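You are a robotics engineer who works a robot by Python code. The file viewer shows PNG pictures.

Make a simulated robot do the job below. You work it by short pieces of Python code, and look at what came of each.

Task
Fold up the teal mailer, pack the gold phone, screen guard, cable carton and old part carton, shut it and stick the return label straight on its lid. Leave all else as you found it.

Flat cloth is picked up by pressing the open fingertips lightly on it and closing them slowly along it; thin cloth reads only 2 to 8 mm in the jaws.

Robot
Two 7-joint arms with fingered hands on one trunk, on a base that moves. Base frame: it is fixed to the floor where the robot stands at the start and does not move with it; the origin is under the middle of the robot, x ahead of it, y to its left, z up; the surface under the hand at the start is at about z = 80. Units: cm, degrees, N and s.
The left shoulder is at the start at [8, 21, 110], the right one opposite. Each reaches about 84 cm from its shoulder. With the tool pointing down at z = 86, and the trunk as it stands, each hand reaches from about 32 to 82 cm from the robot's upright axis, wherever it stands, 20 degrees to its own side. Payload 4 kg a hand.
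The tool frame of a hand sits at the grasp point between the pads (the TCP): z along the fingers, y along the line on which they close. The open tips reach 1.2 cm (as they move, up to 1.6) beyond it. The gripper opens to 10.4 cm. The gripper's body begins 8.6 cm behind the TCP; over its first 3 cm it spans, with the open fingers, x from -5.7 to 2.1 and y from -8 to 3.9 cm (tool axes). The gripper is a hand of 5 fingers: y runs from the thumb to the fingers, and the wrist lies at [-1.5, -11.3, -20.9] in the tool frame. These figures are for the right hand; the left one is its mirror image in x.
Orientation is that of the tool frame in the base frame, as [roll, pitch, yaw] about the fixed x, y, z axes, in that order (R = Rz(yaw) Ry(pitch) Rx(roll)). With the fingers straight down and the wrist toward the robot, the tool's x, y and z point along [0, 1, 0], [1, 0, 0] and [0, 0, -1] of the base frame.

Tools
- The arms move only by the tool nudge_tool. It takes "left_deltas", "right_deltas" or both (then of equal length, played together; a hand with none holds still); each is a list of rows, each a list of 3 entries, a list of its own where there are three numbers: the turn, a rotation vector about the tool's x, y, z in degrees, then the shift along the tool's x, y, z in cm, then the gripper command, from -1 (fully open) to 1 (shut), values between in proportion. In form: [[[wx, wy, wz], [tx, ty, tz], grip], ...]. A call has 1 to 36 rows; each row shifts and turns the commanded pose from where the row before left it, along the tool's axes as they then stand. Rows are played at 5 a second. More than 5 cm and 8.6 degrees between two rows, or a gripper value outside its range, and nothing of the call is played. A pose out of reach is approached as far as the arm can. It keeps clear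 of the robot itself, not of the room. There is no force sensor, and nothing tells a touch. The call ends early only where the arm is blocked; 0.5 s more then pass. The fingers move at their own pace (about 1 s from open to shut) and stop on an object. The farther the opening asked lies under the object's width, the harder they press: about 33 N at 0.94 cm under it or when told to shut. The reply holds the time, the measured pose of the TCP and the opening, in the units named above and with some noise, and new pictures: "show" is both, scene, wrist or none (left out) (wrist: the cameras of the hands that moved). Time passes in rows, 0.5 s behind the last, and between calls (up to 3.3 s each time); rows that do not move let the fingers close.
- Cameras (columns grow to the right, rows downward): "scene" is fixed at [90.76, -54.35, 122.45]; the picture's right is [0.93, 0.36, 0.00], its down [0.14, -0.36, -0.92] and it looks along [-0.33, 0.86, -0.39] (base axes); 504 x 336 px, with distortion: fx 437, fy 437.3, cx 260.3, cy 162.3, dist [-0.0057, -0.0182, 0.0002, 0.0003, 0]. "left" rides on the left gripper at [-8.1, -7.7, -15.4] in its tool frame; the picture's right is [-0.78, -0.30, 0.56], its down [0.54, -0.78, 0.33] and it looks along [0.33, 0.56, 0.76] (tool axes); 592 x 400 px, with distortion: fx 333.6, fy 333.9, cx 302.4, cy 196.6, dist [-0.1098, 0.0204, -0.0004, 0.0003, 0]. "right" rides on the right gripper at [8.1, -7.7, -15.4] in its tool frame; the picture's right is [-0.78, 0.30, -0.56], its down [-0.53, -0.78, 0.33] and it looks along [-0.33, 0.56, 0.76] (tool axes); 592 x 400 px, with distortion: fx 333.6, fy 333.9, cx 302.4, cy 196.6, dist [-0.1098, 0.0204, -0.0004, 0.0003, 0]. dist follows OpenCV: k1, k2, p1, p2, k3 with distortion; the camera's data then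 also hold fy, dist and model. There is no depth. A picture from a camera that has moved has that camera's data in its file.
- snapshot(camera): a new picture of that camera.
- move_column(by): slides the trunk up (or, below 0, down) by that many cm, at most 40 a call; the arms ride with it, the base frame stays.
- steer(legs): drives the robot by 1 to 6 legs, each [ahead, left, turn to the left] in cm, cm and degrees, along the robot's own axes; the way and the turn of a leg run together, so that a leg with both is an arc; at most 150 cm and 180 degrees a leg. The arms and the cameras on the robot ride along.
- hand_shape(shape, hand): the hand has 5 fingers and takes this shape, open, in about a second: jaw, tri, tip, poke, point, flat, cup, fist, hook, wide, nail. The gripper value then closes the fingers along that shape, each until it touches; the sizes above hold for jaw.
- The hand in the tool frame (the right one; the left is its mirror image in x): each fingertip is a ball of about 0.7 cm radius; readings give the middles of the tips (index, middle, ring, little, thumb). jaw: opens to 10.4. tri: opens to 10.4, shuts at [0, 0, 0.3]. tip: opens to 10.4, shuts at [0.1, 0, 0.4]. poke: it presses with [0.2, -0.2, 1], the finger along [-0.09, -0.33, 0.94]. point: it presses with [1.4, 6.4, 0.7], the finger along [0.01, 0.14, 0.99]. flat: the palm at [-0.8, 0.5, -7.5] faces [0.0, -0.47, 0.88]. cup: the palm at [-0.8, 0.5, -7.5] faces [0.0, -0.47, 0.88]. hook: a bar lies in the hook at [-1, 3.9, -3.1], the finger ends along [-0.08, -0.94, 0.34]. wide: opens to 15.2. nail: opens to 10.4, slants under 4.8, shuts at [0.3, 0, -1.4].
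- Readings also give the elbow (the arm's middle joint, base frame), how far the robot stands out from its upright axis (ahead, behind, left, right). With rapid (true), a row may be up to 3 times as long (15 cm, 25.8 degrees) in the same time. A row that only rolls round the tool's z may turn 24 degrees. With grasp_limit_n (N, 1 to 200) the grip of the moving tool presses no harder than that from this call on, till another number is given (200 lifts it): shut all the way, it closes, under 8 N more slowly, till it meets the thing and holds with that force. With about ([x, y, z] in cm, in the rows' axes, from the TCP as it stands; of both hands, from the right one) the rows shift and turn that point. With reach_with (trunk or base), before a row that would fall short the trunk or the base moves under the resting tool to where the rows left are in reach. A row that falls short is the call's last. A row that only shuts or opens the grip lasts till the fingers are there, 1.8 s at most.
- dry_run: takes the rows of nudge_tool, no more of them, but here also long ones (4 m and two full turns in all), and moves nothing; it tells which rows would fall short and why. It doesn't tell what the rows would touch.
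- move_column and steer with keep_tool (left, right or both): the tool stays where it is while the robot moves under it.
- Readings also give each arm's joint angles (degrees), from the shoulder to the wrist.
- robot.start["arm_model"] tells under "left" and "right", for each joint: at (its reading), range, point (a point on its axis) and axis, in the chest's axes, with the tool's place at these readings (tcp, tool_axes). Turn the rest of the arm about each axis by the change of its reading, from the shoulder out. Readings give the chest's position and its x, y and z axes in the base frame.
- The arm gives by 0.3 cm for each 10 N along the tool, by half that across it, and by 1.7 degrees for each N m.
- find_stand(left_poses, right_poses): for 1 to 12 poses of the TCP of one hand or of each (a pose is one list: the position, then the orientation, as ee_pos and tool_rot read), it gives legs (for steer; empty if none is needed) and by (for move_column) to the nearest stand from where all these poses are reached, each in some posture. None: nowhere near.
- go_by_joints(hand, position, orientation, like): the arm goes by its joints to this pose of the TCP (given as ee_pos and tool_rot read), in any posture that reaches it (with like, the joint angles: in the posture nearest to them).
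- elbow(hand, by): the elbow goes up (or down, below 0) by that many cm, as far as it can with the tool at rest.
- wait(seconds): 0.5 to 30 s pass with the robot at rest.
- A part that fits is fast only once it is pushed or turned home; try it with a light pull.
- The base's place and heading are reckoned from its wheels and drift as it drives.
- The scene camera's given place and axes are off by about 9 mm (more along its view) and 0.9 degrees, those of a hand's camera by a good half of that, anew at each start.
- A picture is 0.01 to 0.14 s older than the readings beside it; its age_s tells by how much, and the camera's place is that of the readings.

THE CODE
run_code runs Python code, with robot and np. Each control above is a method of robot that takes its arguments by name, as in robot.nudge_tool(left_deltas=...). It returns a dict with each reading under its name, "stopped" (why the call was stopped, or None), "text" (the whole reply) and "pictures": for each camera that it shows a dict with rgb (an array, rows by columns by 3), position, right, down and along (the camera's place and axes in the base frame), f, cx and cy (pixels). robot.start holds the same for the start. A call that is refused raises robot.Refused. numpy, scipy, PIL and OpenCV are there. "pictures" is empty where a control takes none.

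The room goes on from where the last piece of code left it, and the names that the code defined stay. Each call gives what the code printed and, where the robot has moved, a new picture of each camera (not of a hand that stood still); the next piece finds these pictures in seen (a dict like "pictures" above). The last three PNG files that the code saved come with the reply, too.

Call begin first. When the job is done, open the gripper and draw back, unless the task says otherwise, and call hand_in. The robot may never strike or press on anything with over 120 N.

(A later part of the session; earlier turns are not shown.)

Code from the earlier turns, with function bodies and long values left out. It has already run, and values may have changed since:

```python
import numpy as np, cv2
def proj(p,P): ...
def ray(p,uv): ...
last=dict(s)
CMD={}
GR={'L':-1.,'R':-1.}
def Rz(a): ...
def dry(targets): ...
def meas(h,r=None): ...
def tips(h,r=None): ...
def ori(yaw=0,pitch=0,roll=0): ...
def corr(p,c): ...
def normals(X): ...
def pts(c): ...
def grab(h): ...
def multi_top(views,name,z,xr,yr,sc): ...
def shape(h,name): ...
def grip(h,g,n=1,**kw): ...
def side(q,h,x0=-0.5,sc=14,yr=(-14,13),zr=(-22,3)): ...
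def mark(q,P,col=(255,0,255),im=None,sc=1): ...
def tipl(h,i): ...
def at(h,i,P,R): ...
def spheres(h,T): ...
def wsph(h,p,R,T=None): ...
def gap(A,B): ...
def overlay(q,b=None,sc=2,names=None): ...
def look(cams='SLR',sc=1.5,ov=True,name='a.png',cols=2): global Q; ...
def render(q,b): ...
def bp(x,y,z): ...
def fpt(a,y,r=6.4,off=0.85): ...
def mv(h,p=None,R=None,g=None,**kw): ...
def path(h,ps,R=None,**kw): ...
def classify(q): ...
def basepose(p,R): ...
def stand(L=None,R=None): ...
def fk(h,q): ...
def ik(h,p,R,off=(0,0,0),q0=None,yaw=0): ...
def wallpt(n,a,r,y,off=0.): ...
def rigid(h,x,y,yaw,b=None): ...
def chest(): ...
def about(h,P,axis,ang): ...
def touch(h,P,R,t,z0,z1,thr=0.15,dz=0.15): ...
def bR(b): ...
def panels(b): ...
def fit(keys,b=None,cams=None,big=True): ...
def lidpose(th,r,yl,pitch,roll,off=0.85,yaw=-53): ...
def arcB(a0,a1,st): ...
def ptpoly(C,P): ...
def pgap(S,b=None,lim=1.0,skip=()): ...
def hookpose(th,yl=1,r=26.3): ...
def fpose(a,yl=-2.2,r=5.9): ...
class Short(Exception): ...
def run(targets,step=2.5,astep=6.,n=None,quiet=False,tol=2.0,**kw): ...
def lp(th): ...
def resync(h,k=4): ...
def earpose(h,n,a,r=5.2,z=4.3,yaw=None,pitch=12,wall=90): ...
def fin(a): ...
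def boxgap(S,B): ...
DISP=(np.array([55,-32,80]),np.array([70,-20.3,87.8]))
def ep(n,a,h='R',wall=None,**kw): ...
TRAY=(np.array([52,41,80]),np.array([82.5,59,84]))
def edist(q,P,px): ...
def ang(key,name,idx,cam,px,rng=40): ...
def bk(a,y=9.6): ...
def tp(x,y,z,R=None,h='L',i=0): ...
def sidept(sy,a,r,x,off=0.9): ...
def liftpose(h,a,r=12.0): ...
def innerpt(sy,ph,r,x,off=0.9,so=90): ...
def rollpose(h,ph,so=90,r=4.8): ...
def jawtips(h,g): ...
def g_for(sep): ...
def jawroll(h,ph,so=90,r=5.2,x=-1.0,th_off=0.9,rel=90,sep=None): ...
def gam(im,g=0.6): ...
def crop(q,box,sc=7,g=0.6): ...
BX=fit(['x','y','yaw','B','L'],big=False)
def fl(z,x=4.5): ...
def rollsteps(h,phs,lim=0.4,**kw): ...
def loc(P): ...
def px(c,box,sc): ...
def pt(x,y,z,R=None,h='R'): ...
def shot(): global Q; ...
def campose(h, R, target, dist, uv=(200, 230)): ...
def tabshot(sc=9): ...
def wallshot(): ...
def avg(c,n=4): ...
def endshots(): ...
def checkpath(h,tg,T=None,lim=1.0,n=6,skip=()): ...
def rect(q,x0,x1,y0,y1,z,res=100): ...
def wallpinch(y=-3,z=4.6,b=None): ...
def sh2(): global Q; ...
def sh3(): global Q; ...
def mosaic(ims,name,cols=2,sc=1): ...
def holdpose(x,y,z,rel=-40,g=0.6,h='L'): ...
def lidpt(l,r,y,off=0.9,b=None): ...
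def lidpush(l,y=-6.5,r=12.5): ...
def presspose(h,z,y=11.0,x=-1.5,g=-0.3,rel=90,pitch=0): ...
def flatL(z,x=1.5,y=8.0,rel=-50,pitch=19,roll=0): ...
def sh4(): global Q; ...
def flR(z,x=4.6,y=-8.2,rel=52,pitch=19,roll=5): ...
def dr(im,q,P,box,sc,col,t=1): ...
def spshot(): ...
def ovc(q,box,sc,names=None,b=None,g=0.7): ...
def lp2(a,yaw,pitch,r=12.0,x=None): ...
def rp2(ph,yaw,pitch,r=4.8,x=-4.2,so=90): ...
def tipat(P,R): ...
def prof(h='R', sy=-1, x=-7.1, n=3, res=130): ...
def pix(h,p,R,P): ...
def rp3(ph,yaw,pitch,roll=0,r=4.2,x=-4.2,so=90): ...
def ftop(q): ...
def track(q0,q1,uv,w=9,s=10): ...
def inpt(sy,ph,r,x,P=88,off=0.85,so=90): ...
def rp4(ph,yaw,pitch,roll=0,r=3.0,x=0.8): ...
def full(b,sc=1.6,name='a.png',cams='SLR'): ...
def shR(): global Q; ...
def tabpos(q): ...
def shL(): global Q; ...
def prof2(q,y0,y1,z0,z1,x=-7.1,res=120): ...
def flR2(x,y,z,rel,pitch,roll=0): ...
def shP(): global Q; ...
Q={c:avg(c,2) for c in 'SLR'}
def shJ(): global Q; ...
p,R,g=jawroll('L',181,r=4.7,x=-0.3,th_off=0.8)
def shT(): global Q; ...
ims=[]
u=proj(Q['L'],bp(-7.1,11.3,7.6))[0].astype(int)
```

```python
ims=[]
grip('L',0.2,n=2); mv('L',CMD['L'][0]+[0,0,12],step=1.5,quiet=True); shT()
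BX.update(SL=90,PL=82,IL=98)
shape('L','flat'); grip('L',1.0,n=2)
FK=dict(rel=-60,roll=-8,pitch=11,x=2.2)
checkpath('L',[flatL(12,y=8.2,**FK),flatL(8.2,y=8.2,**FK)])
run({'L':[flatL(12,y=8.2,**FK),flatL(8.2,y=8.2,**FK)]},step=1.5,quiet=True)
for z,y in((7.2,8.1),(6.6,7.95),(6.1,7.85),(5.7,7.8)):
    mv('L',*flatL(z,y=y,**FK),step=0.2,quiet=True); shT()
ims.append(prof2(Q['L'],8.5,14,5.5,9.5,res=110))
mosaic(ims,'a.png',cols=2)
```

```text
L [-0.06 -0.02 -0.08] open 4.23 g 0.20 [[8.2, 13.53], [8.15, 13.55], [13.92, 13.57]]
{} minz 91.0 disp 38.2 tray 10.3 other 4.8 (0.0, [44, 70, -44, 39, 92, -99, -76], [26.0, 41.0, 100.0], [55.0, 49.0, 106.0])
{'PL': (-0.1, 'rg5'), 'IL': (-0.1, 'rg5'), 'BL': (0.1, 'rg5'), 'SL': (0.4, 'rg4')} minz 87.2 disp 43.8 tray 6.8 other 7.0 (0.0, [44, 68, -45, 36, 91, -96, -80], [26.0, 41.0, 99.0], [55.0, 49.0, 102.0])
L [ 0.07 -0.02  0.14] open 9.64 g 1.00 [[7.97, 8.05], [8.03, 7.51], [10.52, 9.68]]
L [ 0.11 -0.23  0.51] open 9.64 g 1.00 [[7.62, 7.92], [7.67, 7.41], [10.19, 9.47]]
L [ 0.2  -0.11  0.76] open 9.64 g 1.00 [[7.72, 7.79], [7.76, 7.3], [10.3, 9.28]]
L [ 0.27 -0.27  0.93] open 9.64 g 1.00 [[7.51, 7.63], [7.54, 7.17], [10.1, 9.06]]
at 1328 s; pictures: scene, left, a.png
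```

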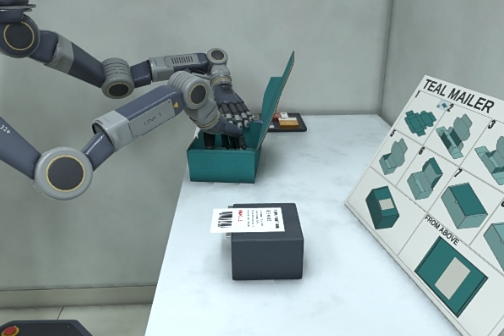

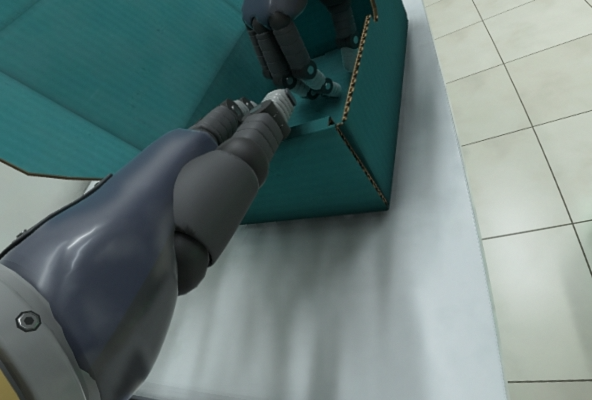

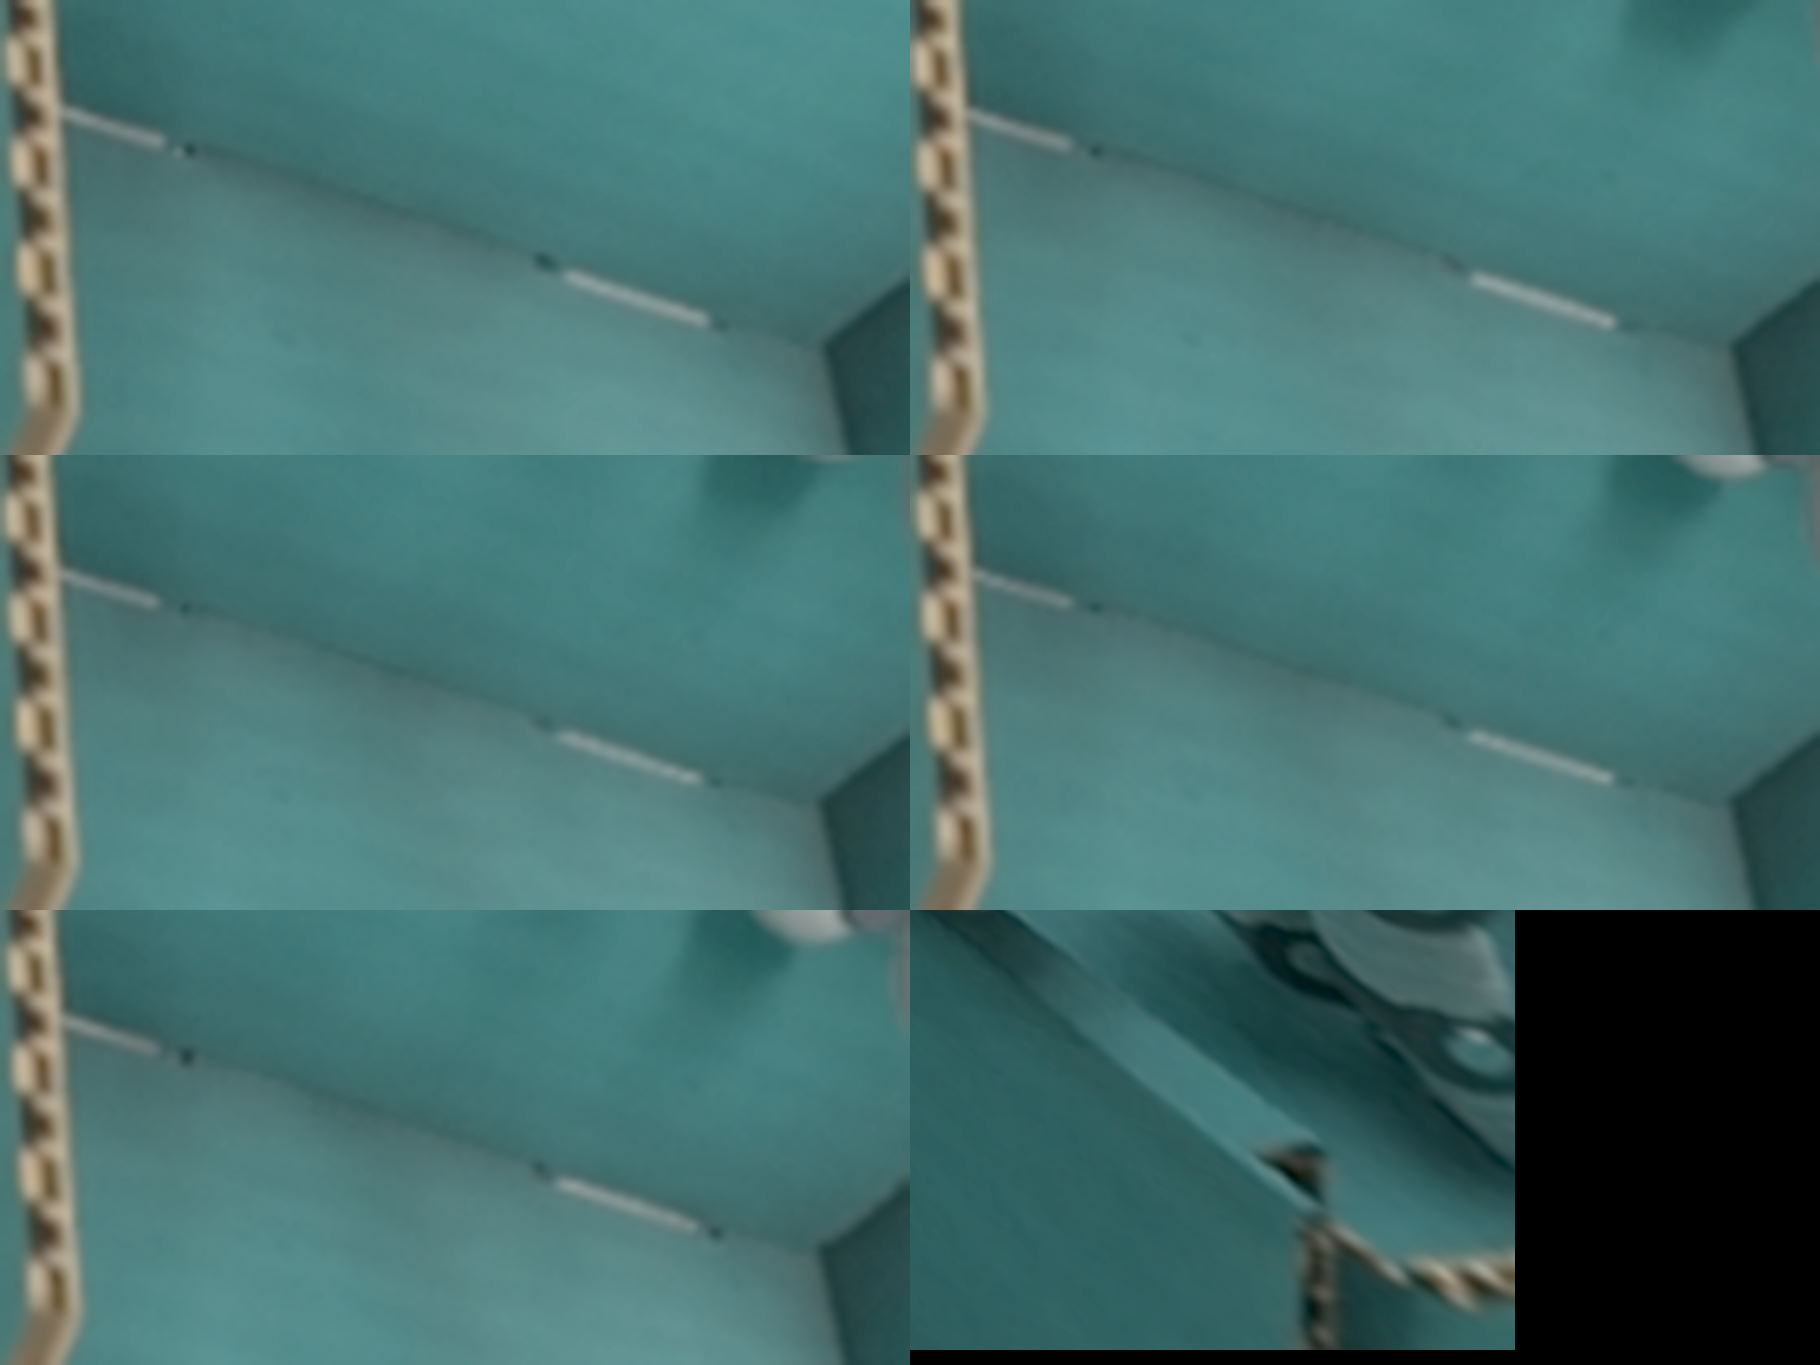

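```python
run({'L':[flatL(7.5,y=8.0,**FK),flatL(14,y=9,**FK)]},step=0.8,quiet=True)
ims=[]; shT()
pR=CMD['R'][0].copy(); run({'R':[(pR+[0,0,1.2],None,None),(pR+[0,0,13],None,None)]},step=1.2,quiet=True)
shape('L','jaw'); grip('L',0.6,n=2)
Q={c:avg(c,2) for c in 'SLR'}
b=fit(['x','y','yaw','B','L'],big=True); BX.update(b)
ex=Rz(BX['yaw'])@np.array([1.,0,0]); ey=Rz(BX['yaw'])@np.array([0,1.,0])
# camera poses: in front of the box, looking back at the corner
for h,sy in(('R',-1),('L',1)):
    for yaw,pitch,uv in((-sy*25,35,(296-sy*-110,230)),(-sy*20,30,(296+sy*120,250)),(-sy*30,30,(296+sy*100,220))):
        R=ori(BX['yaw']+yaw,pitch); p,R=campose(h,R,bp(-7.1,sy*11.2,7.6),16,uv)
        S=wsph(h,p,R); print(h,yaw,pitch,pix(h,p,R,bp(-7.1,sy*11.2,7.6)),pgap(S,lim=2),round((S[:,2]-S[:,3]).min(),1),ik(h,p,R),boxgap(S,DISP),boxgap(S,TRAY))
```

```text
L [-0.19  0.02 -0.09] open 9.64 g 1.00 [[8.92, 14.56], [8.99, 14.0], [11.44, 16.24]]
fit 4105 {'x': 57.5, 'y': 16.6, 'yaw': -5.9, 'B': 84.3, 'L': -14.8}
R 25 35 ([186, 230], [-19.68, -15.06, 16.7]) {} 86.5 (0.0, [-11, 16, -18, 106, -9, -50, 13], [13.0, -20.0, 82.0], [34.0, -8.0, 99.0]) (16.8, 'lt5') (38.9, 'ix5')
R 20 30 ([176, 250], [-18.58, -13.35, 18.53]) {} 87.1 (0.0, [-12, 21, -21, 105, -14, -62, 20], [16.0, -20.0, 83.0], [35.0, -6.0, 102.0]) (16.6, 'lt5') (38.6, 'cam')
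R 30 30 ([196, 220], [-18.96, -15.79, 17.31]) {} 85.9 (0.0, [-8, 20, -18, 104, 1, -56, 5], [15.0, -20.0, 83.0], [36.0, -9.0, 100.0]) (16.3, 'palm') (38.2, 'ix4')
L -25 35 ([406, 230], [-19.98, 14.87, 16.36]) {} 86.5 (0.0, [58, 34, -32, 84, 76, -66, -55], [14.0, 34.0, 86.0], [39.0, 44.0, 99.0]) (50.3, 'ix3') (6.5, 'th2')
L -20 30 ([416, 250], [-18.9, 13.14, 18.23]) {} 87.1 (0.0, [57, 35, -32, 88, 66, -66, -44], [15.0, 35.0, 86.0], [39.0, 42.0, 101.0]) (50.3, 'ix3') (7.5, 'th2')
L -30 30 ([396, 220], [-19.29, 15.63, 16.97]) {'SL': (1.5, 'ix5'), 'PL': (1.5, 'ix5')} 85.9 (0.0, [58, 39, -34, 80, 77, -71, -55], [15.0, 36.0, 87.0], [41.0, 45.0, 100.0]) (49.5, 'ix2') (6.4, 'th2')
at 1339 s; pictures: scene, right, left
```

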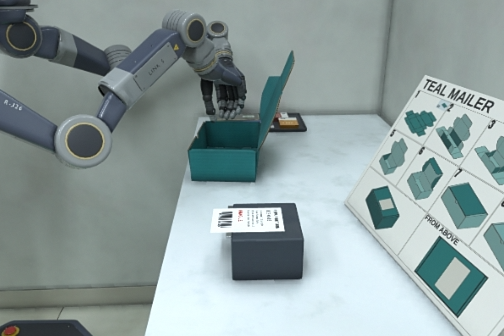

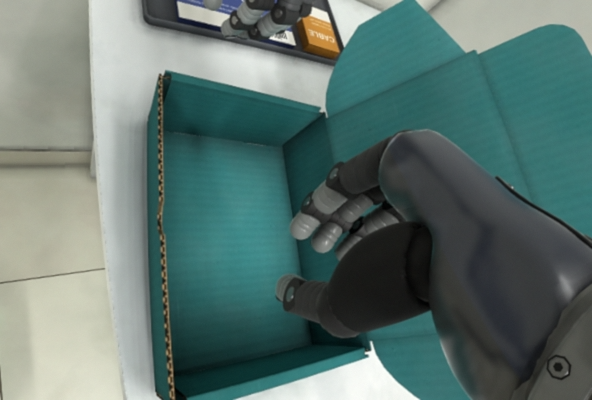

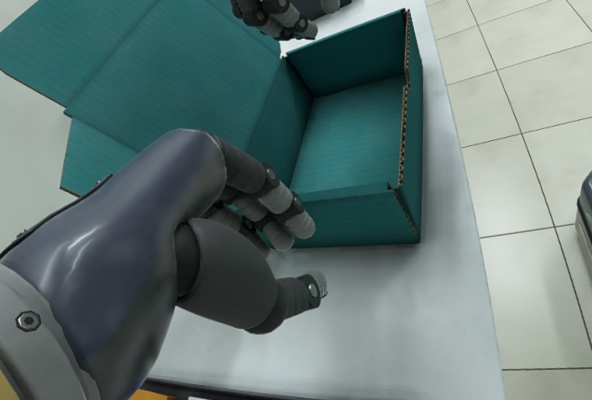

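```python
T_={}
for h,sy in(('R',-1),('L',1)):
    R=ori(BX['yaw']-sy*25,35); p,R=campose(h,R,bp(-7.1,sy*11.2,7.6),16,(296+sy*110,230))
    T_[h]=[(p+[0,0,9],R,None),(p,R,None)]; checkpath(h,T_[h])
run(T_,step=2.0)
Q={c:avg(c,5) for c in 'LR'}
a=prof2(Q['L'],9,13,5.8,9.2,res=200); b_=prof2(Q['R'],-13,-9,5.8,9.2,res=200)
mosaic([a,b_,Q['L']['rgb'],Q['R']['rgb']],'a.png')
```

```text
{} minz 93.3 disp 20.3 tray 29.3 other 14.3 (0.0, [-10, 30, -20, 111, -5, -69, 13], [20.0, -19.0, 84.0], [34.0, -8.0, 108.0])
{} minz 86.5 disp 16.8 tray 38.9 other 26.4 (0.0, [-11, 16, -18, 106, -9, -50, 13], [13.0, -20.0, 82.0], [34.0, -8.0, 99.0])
{} minz 90.0 disp 50.3 tray 8.3 other 11.5 (0.0, [57, 44, -29, 89, 75, -71, -41], [17.0, 38.0, 89.0], [39.0, 44.0, 108.0])
{} minz 86.5 disp 50.3 tray 6.5 other 11.8 (0.0, [58, 34, -32, 84, 76, -66, -55], [14.0, 34.0, 86.0], [39.0, 44.0, 99.0])
R pos [53.86  0.51 88.59] err [ 0.1  -0.13 -0.04] aerr 0.2 open 2.0 j [-4, 16, -26, 107, -9, -50, 15] elb [ 11. -22.  83.]
L pos [56.93 32.27 88.44] err [ 0.09  0.06 -0.03] aerr 0.5 open 1.89 j [63, 36, -40, 85, 79, -63, -54] elb [11. 36. 86.]
at 1342 s; pictures: scene, right, left, a.png
```

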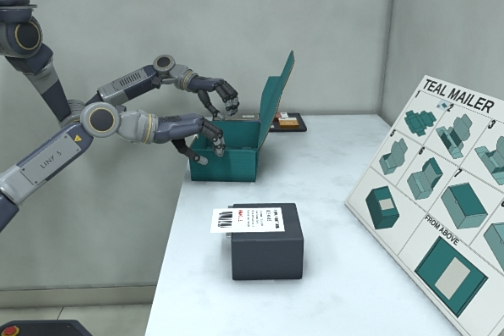

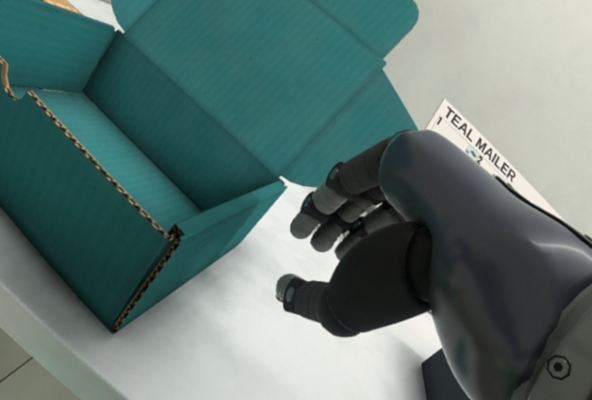

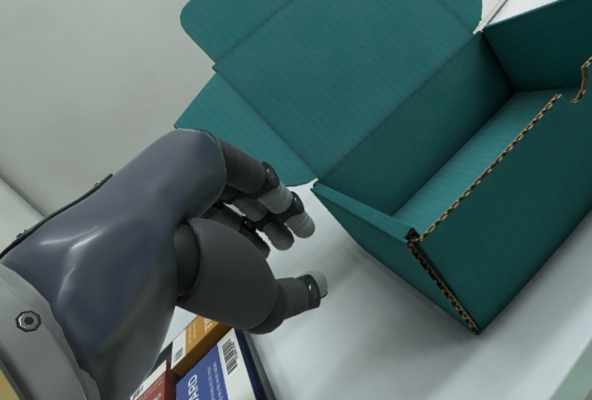

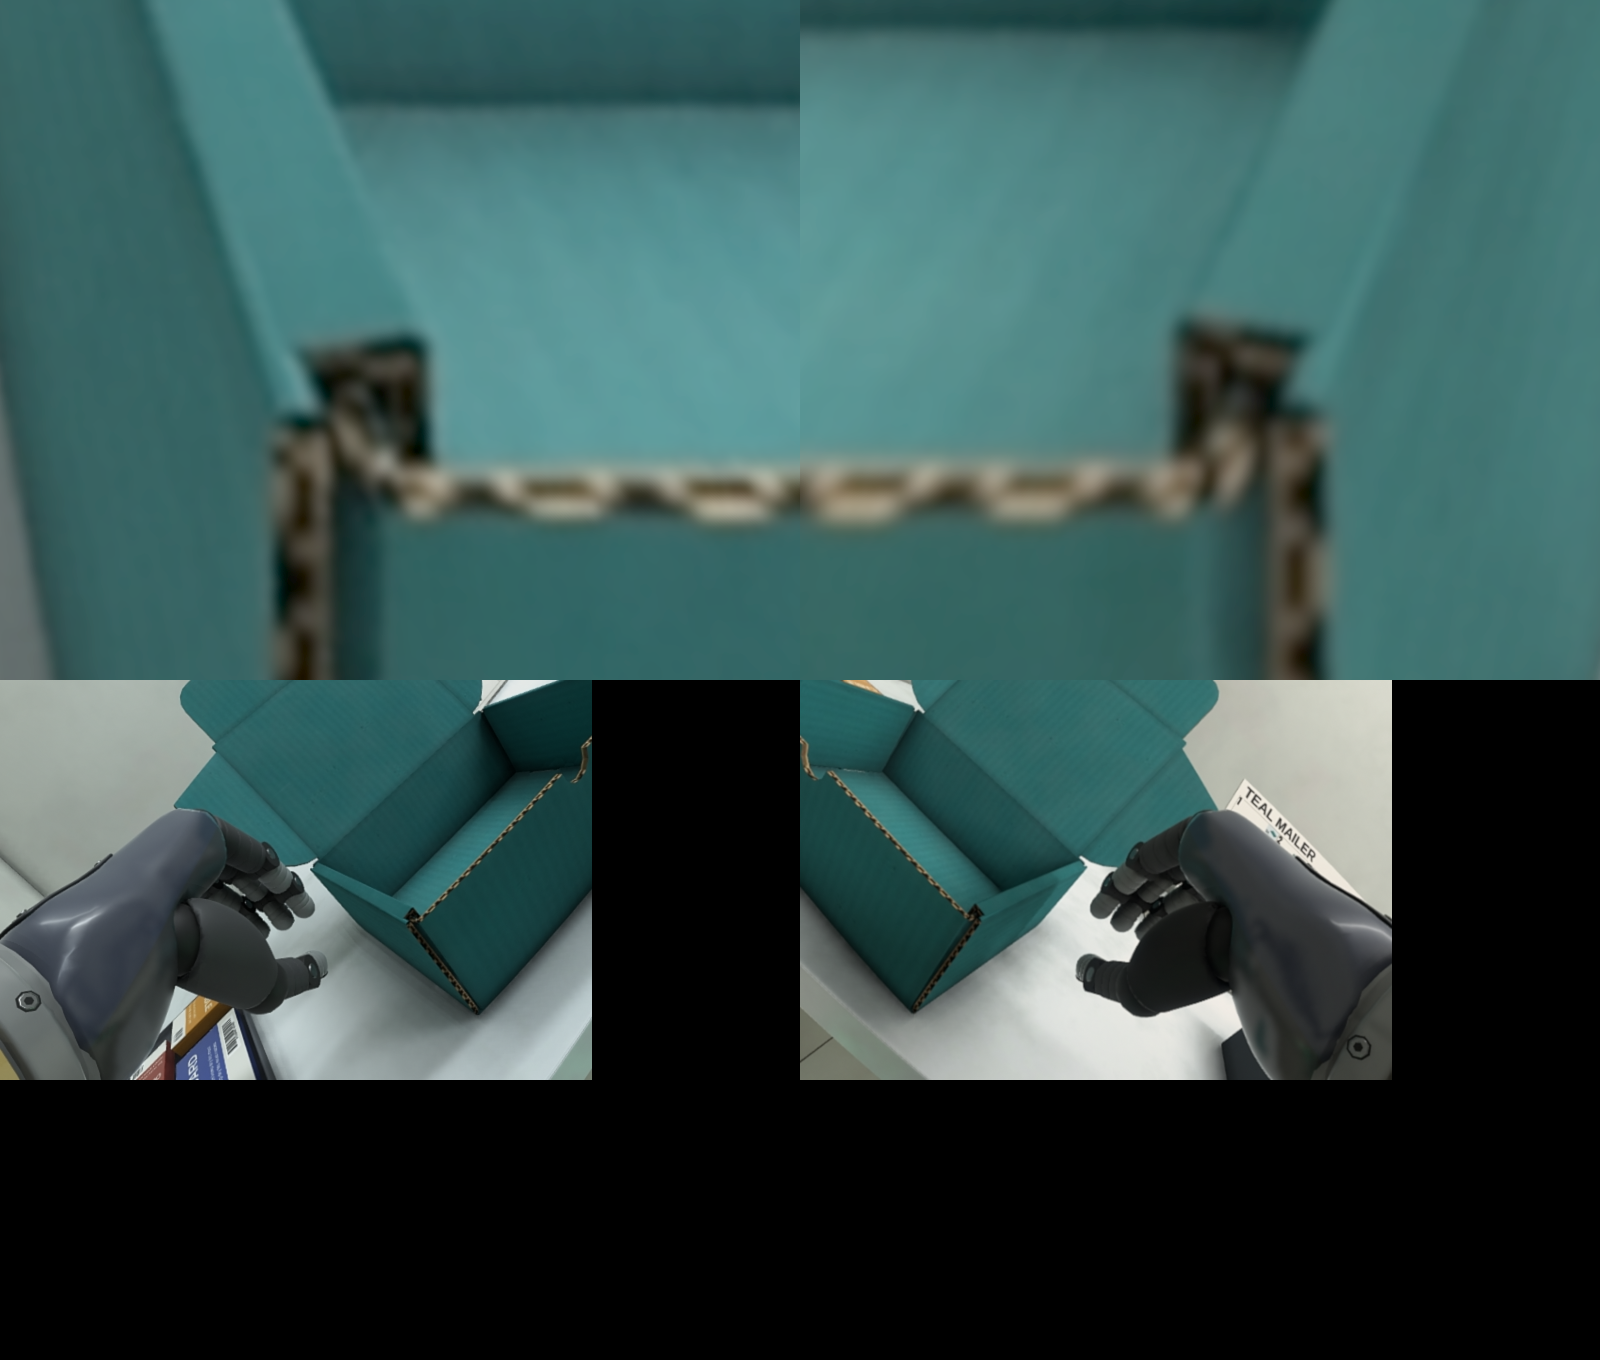

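```python
BX.update(F=86.5,PL=80,IL=100,PR=83,IR=97)
run({'R':[(CMD['R'][0]+[-2,-4,12],None,None)],'L':[(CMD['L'][0]+[0,0,12],None,None)]},step=2.5,quiet=True)
for yaw,pitch,uv,d in((0,0,(420,180),32),(0,15,(420,180),32),(20,10,(420,150),32),(30,10,(400,120),32),(-10,10,(430,200),30)):
    R=ori(yaw,pitch); p,R=campose('L',R,[67,50,81],d,uv); S=wsph('L',p,R)
    print(yaw,pitch,np.round(p,1),'ymax %.1f'%(S[:,1]+S[:,3]).max(),'zmin %.1f'%(S[:,2]-S[:,3]).min(),pgap(S,lim=3),ik('L',p,R))
```

```text
0 0 [60.5 57.3 94. ] ymax 63.4 zmin 92.8 {} (0.0, [53, 82, -45, 30, 66, -72, -32], [24.0, 45.0, 106.0], [49.0, 59.0, 115.0])
0 15 [57.4 57.3 91.9] ymax 63.4 zmin 90.4 {} (0.0, [66, 64, -39, 56, 65, -65, -33], [17.0, 45.0, 98.0], [41.0, 59.0, 109.0])
20 10 [54.2 54.7 91.2] ymax 60.9 zmin 89.9 {} (0.0, [67, 56, -40, 76, 38, -72, 0], [16.0, 43.0, 94.0], [40.0, 51.0, 110.0])
30 10 [51.5 51.3 88.9] ymax 57.6 zmin 87.6 {} (0.0, [65, 45, -38, 90, 22, -78, 12], [15.0, 40.0, 90.0], [38.0, 45.0, 108.0])
-10 10 [62.5 58.1 92.2] ymax 66.7 zmin 90.8 {} (0.0, [52, 81, -38, 21, 75, -67, -54], [24.0, 45.0, 105.0], [48.0, 62.0, 111.0])
at 1344 s; pictures: scene, right, left
```

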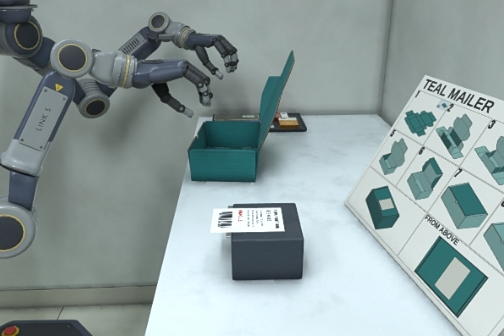

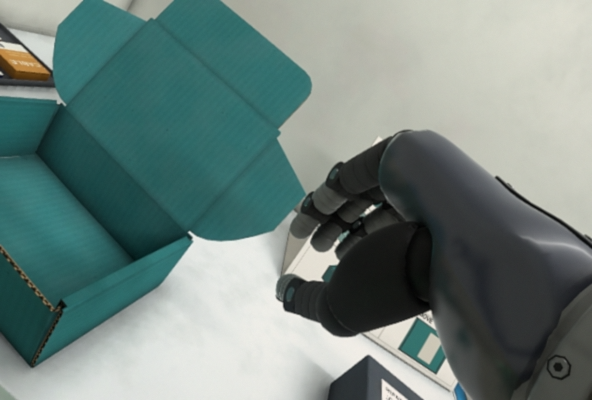

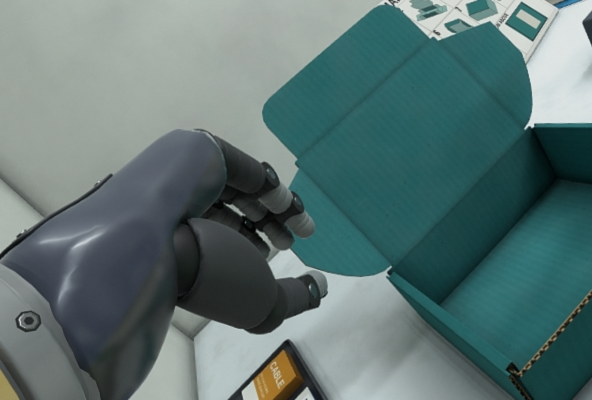

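```python
for yaw,pitch,uv,d in((45,0,(380,100),32),(60,0,(350,80),32),(45,10,(420,130),30),(70,0,(380,100),32),(35,0,(330,70),30),(90,0,(400,110),32)):
    R=ori(yaw,pitch); p,R=campose('L',R,[66,50,81],d,uv); S=wsph('L',p,R)
    print(yaw,pitch,np.round(p,1),'ymax %.1f'%(S[:,1]+S[:,3]).max(),'zmin %.1f'%(S[:,2]-S[:,3]).min(),pgap(S,lim=3),ik('L',p,R),[pix('L',p,R,np.array(P_,float))[0] for P_ in([52,41,81],[52,59,81],[82,41,81],[82,59,81])])
```

```text
45 0 [50.8 46.7 89.4] ymax 53.6 zmin 88.3 {} (0.0, [58, 51, -43, 90, 16, -96, 35], [18.0, 41.0, 92.0], [42.0, 40.0, 110.0]) [[439, 281], [258, 224], [518, -51], [349, -14]]
60 0 [52.  40.4 87.2] ymax 47.0 zmin 86.1 {} (0.0, [47, 49, -46, 90, 4, -105, 57], [21.0, 38.0, 91.0], [45.0, 31.0, 108.0]) [[342, 265], [221, 176], [532, -60], [362, -49]]
45 10 [52.  49.7 88.7] ymax 55.9 zmin 87.4 {} (0.0, [58, 44, -40, 92, 6, -84, 31], [16.0, 38.0, 89.0], [40.0, 40.0, 107.0]) [[488, 334], [281, 258], [569, -23], [389, 21]]
70 0 [53.6 40.6 89.4] ymax 46.9 zmin 88.3 {} (0.0, [42, 57, -47, 83, 5, -110, 67], [24.0, 38.0, 94.0], [48.0, 30.0, 110.0]) [[344, 285], [243, 171], [593, -18], [414, -43]]
35 0 [50.  46.8 84.6] ymax 53.6 zmin 83.4 {} (0.0, [62, 43, -43, 91, 18, -86, 22], [15.0, 39.0, 89.0], [40.0, 41.0, 106.0]) [[422, 240], [216, 224], [446, -93], [287, -23]]
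90 0 [56.6 38.3 90.5] ymax 44.4 zmin 89.4 {} (0.01, [11, 58, -6, 65, -34, -113, 67], [31.0, 26.0, 94.0], [55.0, 27.0, 111.0]) [[310, 272], [262, 135], [660, 55], [493, -45]]
at 1344 s; pictures: none, as the robot has not moved
```

```python
TQ=[]
R=ori(45,3); p,R=campose('L',R,[66,49,81],40,(400,140)); S=wsph('L',p,R); print(p,(S[:,1]+S[:,3]).max())
tg=[(CMD['L'][0]+[-5,4,0],ori(10,15),None),(p,R,None)]; checkpath('L',tg); print(dry({'L':tg}))
run({'L':tg},step=2.5); TQ.append(avg('L',4))
R=ori(50,0); p,R=campose('L',R,[76,50,81],30,(420,130)); S=wsph('L',p,R); print(p,(S[:,1]+S[:,3]).max(),pgap(S,lim=3),ik('L',p,R))
mosaic([crop(TQ[0],(0,0,592,400),3.2,0.9)],'a.png',cols=1)
```

```text
[49.6  43.66 97.72] 50.34002603231797
{} minz 98.6 disp 51.9 tray 15.9 other 22.6 (0.0, [58, 56, -39, 108, 36, -92, 17], [19.0, 42.0, 94.0], [35.0, 35.0, 118.0])
{} minz 96.6 disp 52.1 tray 12.7 other 23.4 (0.0, [56, 61, -41, 98, 21, -108, 40], [20.0, 43.0, 96.0], [40.0, 36.0, 118.0])
every row is in reach
left fingertips at the last pose, as now bent (base frame): [[28.2, 61.6, 97.5], [26.6, 62.3, 97.5], [25.1, 62.9, 97.9], [23.7, 63.5, 99.1], [26.4, 58.6, 97.4]]
L pos [49.58 43.65 97.73] err [-0.02 -0.01  0.01] aerr 0.3 open 1.89 j [58, 62, -44, 100, 23, -108, 42] elb [18. 44. 97.]
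[63.05 49.68 90.37] 56.508120397551565 {} (0.0, [43, 70, -45, 53, 20, -81, 42], [27.0, 41.0, 100.0], [55.0, 42.0, 111.0])
at 1348 s; pictures: scene, left, a.png
```

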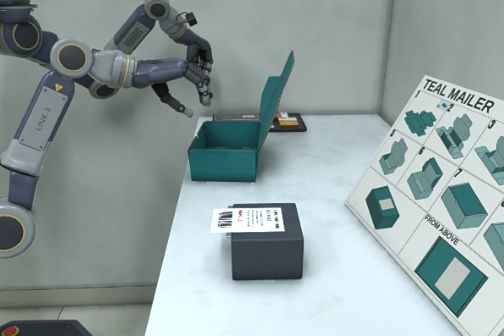

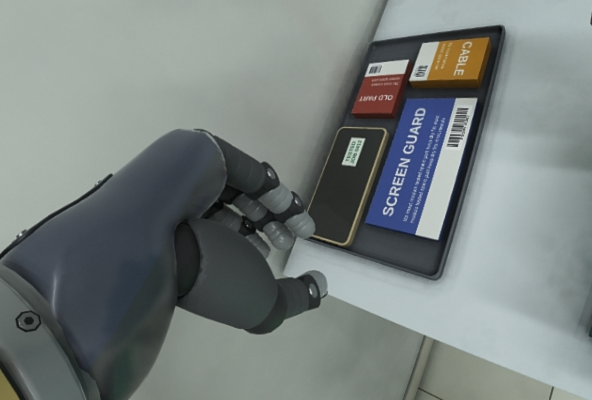

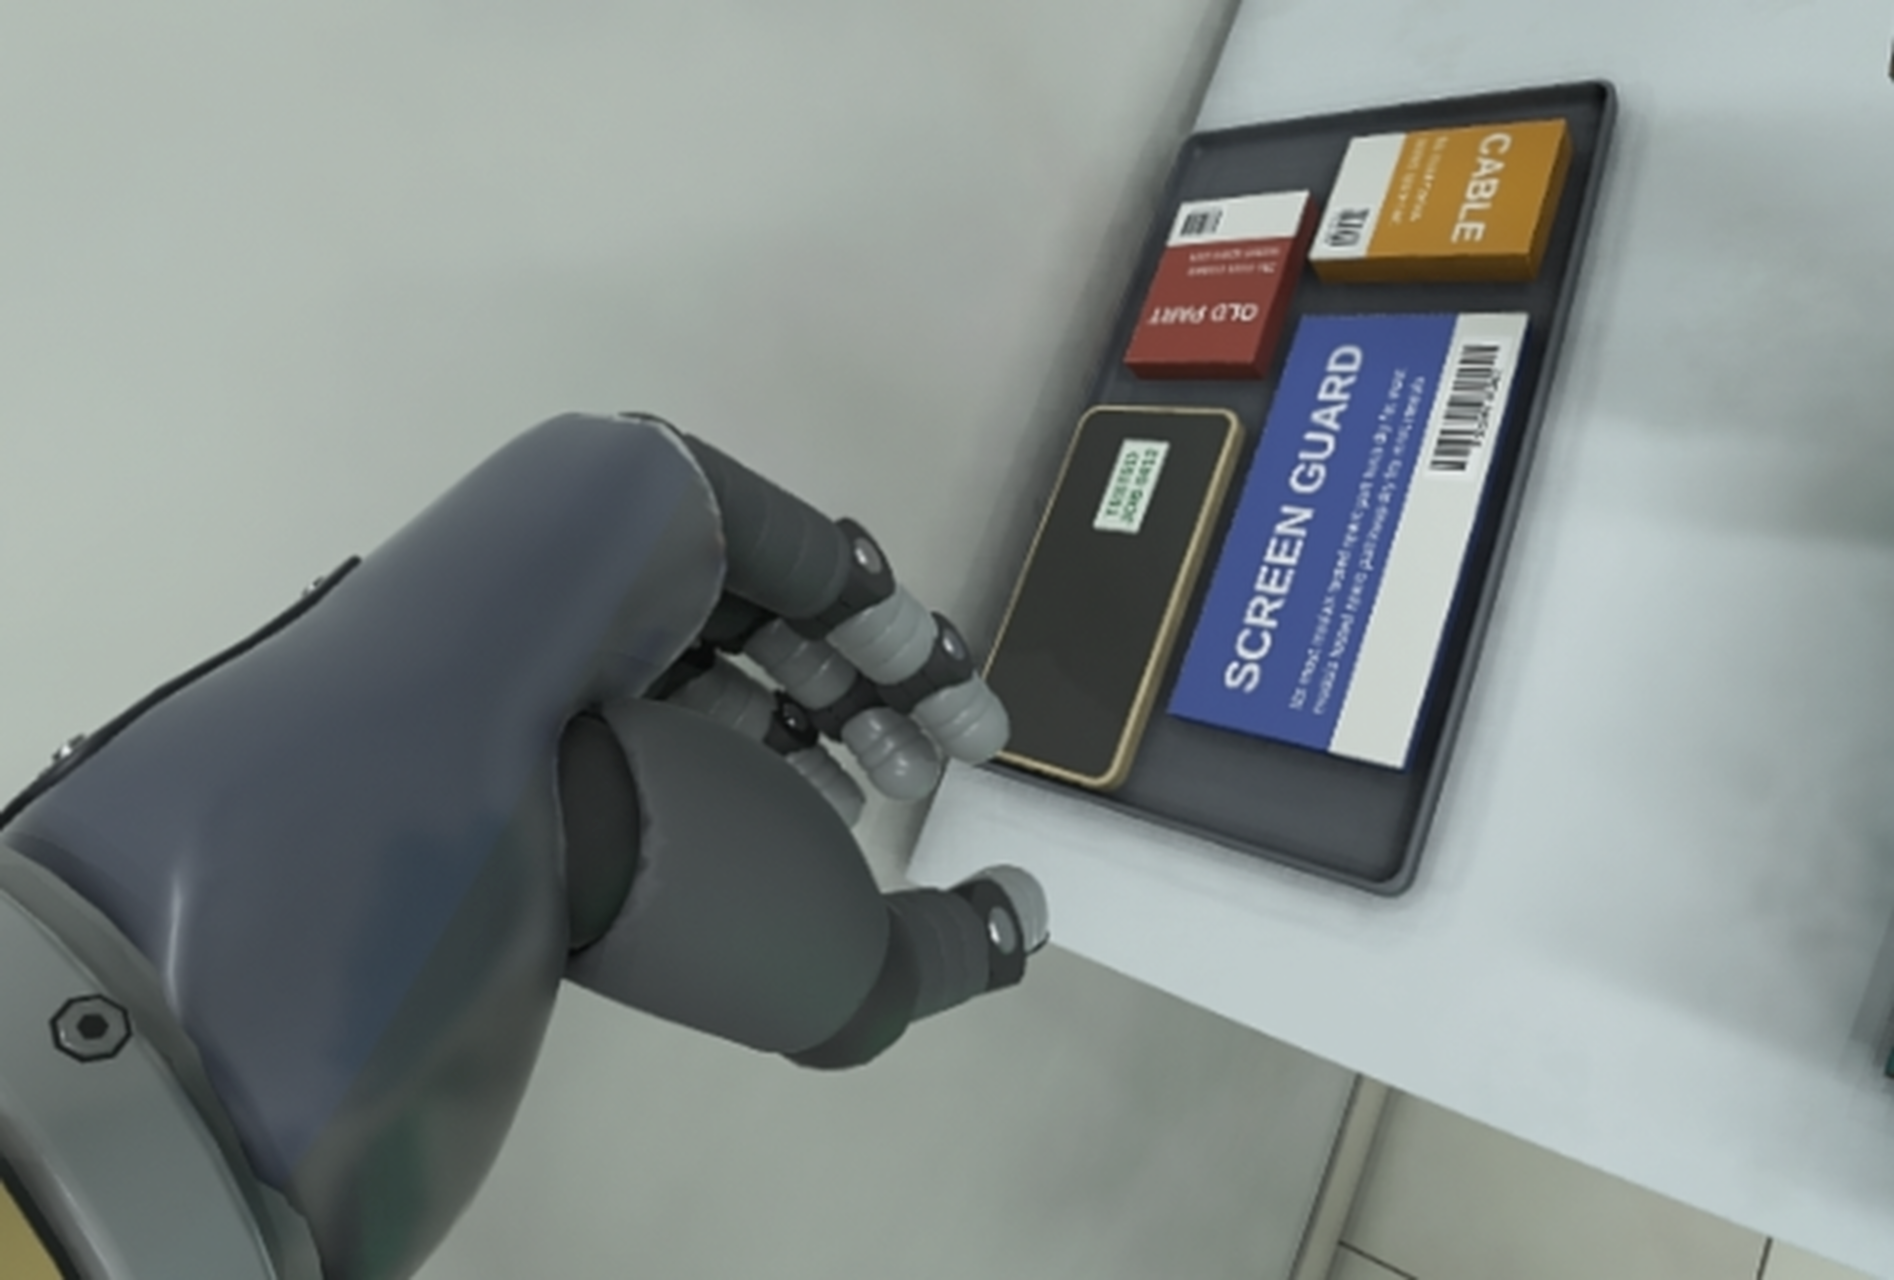

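```python
mv('L',np.array([63,46,94.]),ori(48,0),step=2.5); TQ.append(avg('L',4))
mv('L',np.array([47,47,90.]),ori(40,8),step=2.5); TQ.append(avg('L',4))
mosaic([crop(TQ[1],(200,0,592,400),2.5,0.85),crop(TQ[2],(200,0,592,400),2.5,0.85)],'a.png',cols=2)
```

```text
L pos [63.04 46.07 94.09] err [0.04 0.07 0.09] aerr 0.1 open 1.89 j [42, 73, -45, 60, 21, -89, 44] elb [ 25.  41. 102.]
L pos [46.94 46.9  89.94] err [-0.06 -0.1  -0.06] aerr 0.2 open 1.89 j [73, 46, -53, 106, 18, -90, 33] elb [10. 41. 90.]
at 1351 s; pictures: scene, left, a.png
```

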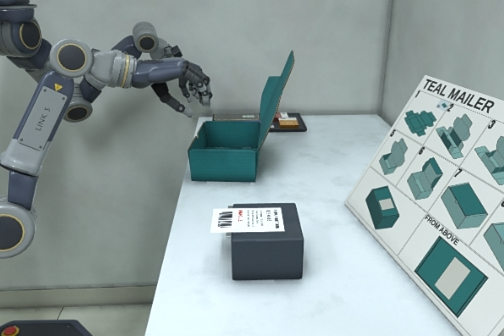

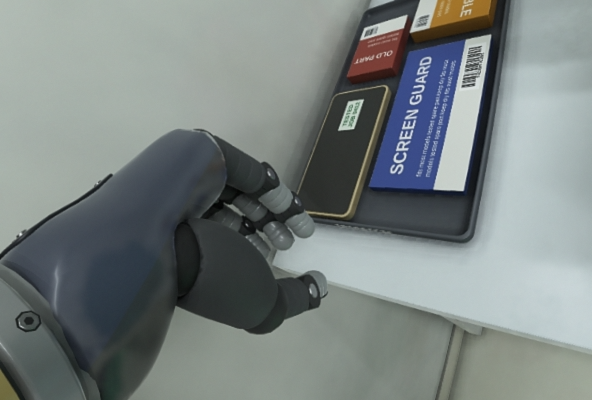

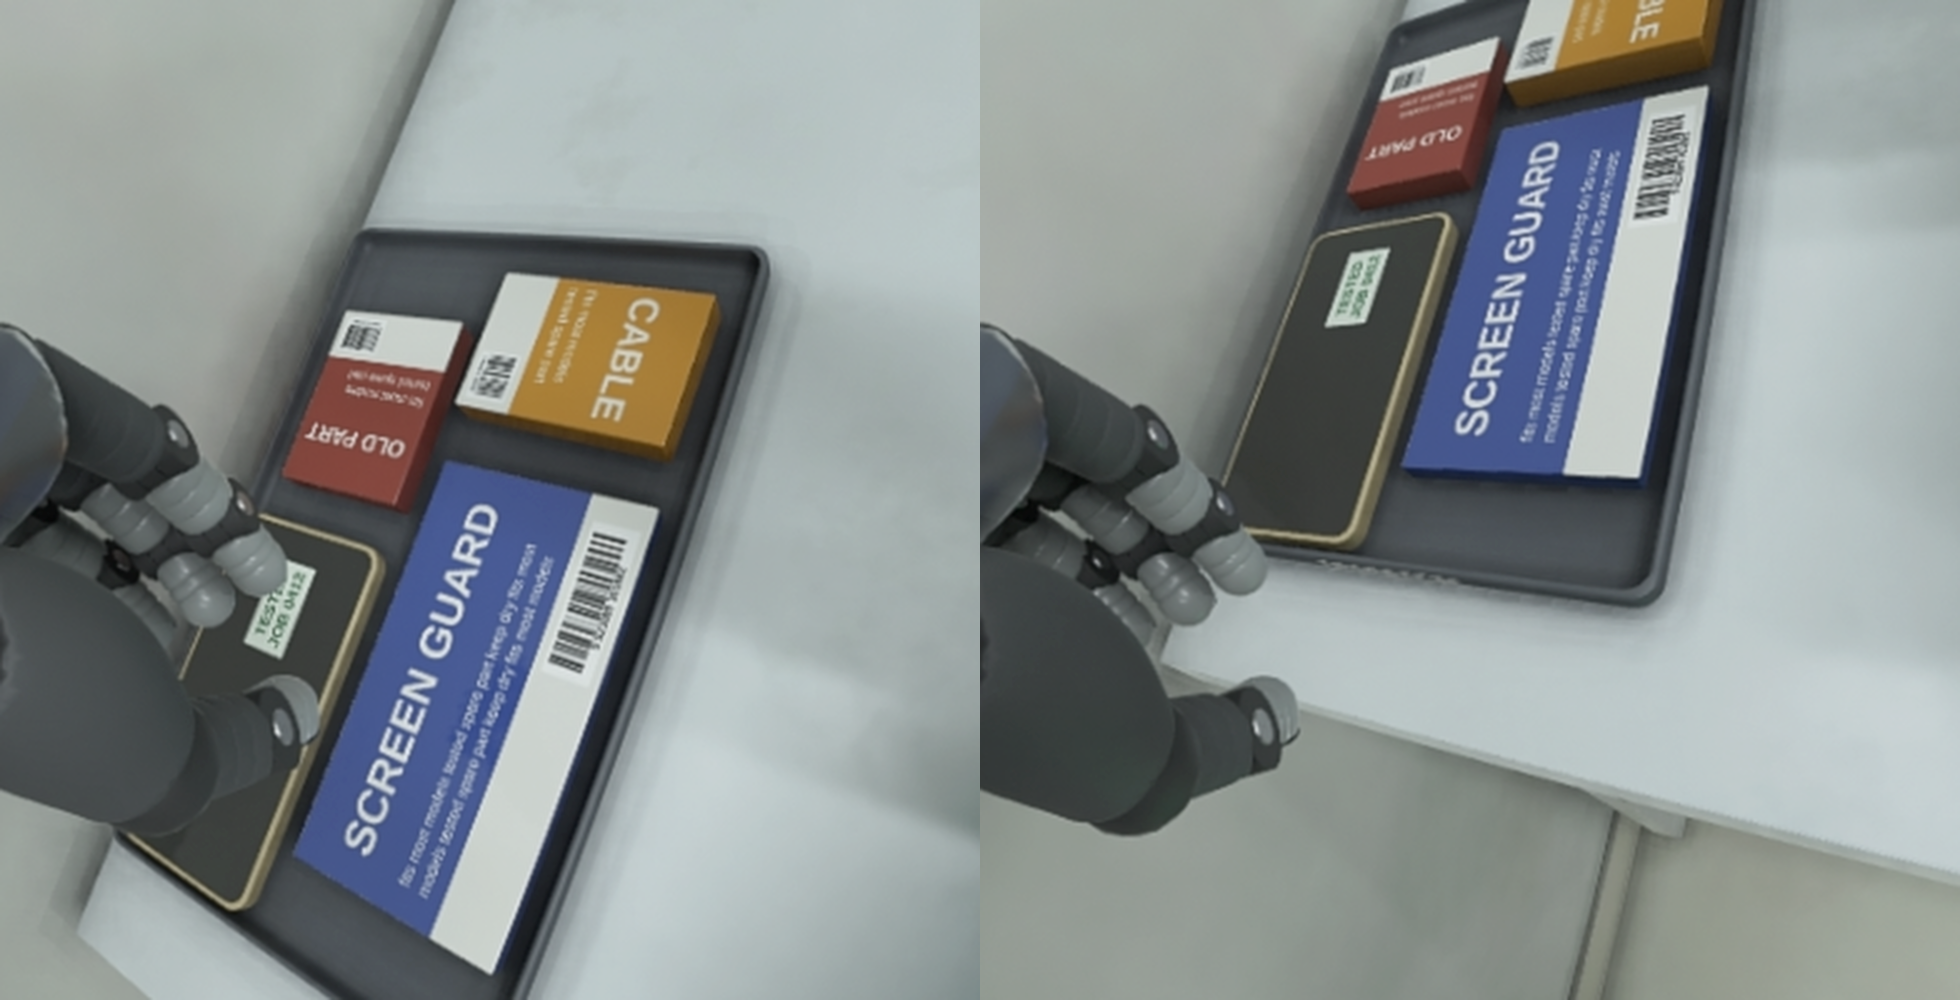

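```python
def tr3(*obs):
    A=np.zeros((3,3)); bb=np.zeros(3); rays=[]
    for q,uv in obs:
        d=ray(q,uv)[0]; d=d/np.linalg.norm(d); M=np.eye(3)-np.outer(d,d); A+=M; bb+=M@q['position']; rays.append((q['position'],M))
    P=np.linalg.solve(A,bb); return np.round(P,2),round(max(np.linalg.norm(M@(P-o)) for o,M in rays),2)
v0=lambda x,y:(TQ[0],px((x,y),(0,0),3.2)); v1=lambda x,y:(TQ[1],px((x,y),(200,0),2.5)); v2=lambda x,y:(TQ[2],px((x-980,y),(200,0),2.5))
C={'gA':tr3(v0(1168,713),v1(295,855),v2(1404,467)),'gB':tr3(v0(1403,768),v1(492,974),v2(1641,478)),'gC':tr3(v0(1527,313),v1(659,508),v2(1708,86)),'gD':tr3(v0(1301,316),v1(445,461),v2(1503,130)),
'cFL':tr3(v0(1310,258),v1(457,403),v2(1505,80)),'cFR':tr3(v0(1529,254),v1(667,438),v2(1704,37)),'cBR':tr3(v0(1564,119),v1(716,293)),'cBL':tr3(v0(1353,137),v1(509,272)),
'oFL':tr3(v0(1126,363),v1(283,473),v2(1348,192)),'oFR':tr3(v0(1253,363),v1(397,501),v2(1462,172)),'oBR':tr3(v0(1309,190),v1(462,322),v2(1498,37)),'oBL':tr3(v0(1185,200),v1(346,311),v2(1394,66)),
'st1':tr3(v0(1168,444),v1(316,569),v2(1390,248)),'st2':tr3(v0(1135,533),v1(280,659),v2(1361,320)),'st3':tr3(v0(1094,526),v1(245,641),v2(1325,328)),
'tabFL':tr3(v0(908,872),v1(78,930),v2(1165,662)),'cbot':tr3(v0(1538,279),v1(670,459),v2(1707,64)),'obot':tr3(v0(1264,378),v1(406,512),v2(1471,190))}
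for k,v in C.items(): print(k,v)
def rectT(q,x0,x1,y0,y1,z,res=40):
    xs=np.arange(x1,x0,-1/res); ys=np.arange(y1,y0,-1/res); Y,X=np.meshgrid(ys,xs); P=np.stack([X,Y,np.full_like(X,z)],-1).reshape(-1,3)
    u=proj(q,P).reshape(*X.shape,2).astype(np.float32); im=gam(cv2.remap(q['rgb'],u[...,0],u[...,1],cv2.INTER_CUBIC),0.75).copy()
    for x in range(int(np.ceil(x0)),int(x1)+1):
        v=int((x1-x)*res); cv2.line(im,(0,v),(10 if x%5 else 25,v),(255,0,0),1)
        if x%2==0: cv2.putText(im,str(x),(14,v+4),0,0.45,(255,255,0))
    for y in range(int(np.ceil(y0)),int(y1)+1):
        u_=int((y1-y)*res); cv2.line(im,(u_,0),(u_,10 if y%5 else 25),(255,0,0),1)
        if y%2==0: cv2.putText(im,str(y),(u_-9,24),0,0.45,(255,255,0))
    return im
mosaic([rectT(TQ[0],48,86,38,62,81.2),rectT(TQ[2],48,86,38,62,81.2)],'a.png')
```

```text
gA (array([55.59, 49.78, 80.99]), np.float64(0.15))
gB (array([55.59, 41.6 , 80.93]), np.float64(0.13))
gC (array([71.74, 41.64, 80.91]), np.float64(0.15))
gD (array([71.69, 49.82, 81.03]), np.float64(0.16))
cFL (array([73.85, 49.84, 81.78]), np.float64(0.12))
cFR (array([74.1 , 42.  , 81.19]), np.float64(0.15))
cBR (array([79.56, 41.81, 81.66]), np.float64(0.13))
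cBL (array([79.76, 49.74, 81.74]), np.float64(0.1))
oFL (array([69.44, 56.79, 81.42]), np.float64(0.07))
oFR (array([69.63, 51.2 , 81.03]), np.float64(0.12))
oBR (array([77.5 , 51.11, 81.43]), np.float64(0.09))
oBL (array([77.26, 56.54, 81.83]), np.float64(0.14))
st1 (array([66.  , 53.69, 80.98]), np.float64(0.12))
st2 (array([62.03, 53.57, 81.26]), np.float64(0.13))
st3 (array([62.15, 55.72, 80.94]), np.float64(0.14))
tabFL (array([47.  , 59.28, 79.59]), np.float64(0.25))
cbot (array([73.75, 41.94, 80.21]), np.float64(0.06))
obot (array([69.51, 51.15, 80.08]), np.float64(0.11))
at 1351 s; pictures: a.png
```

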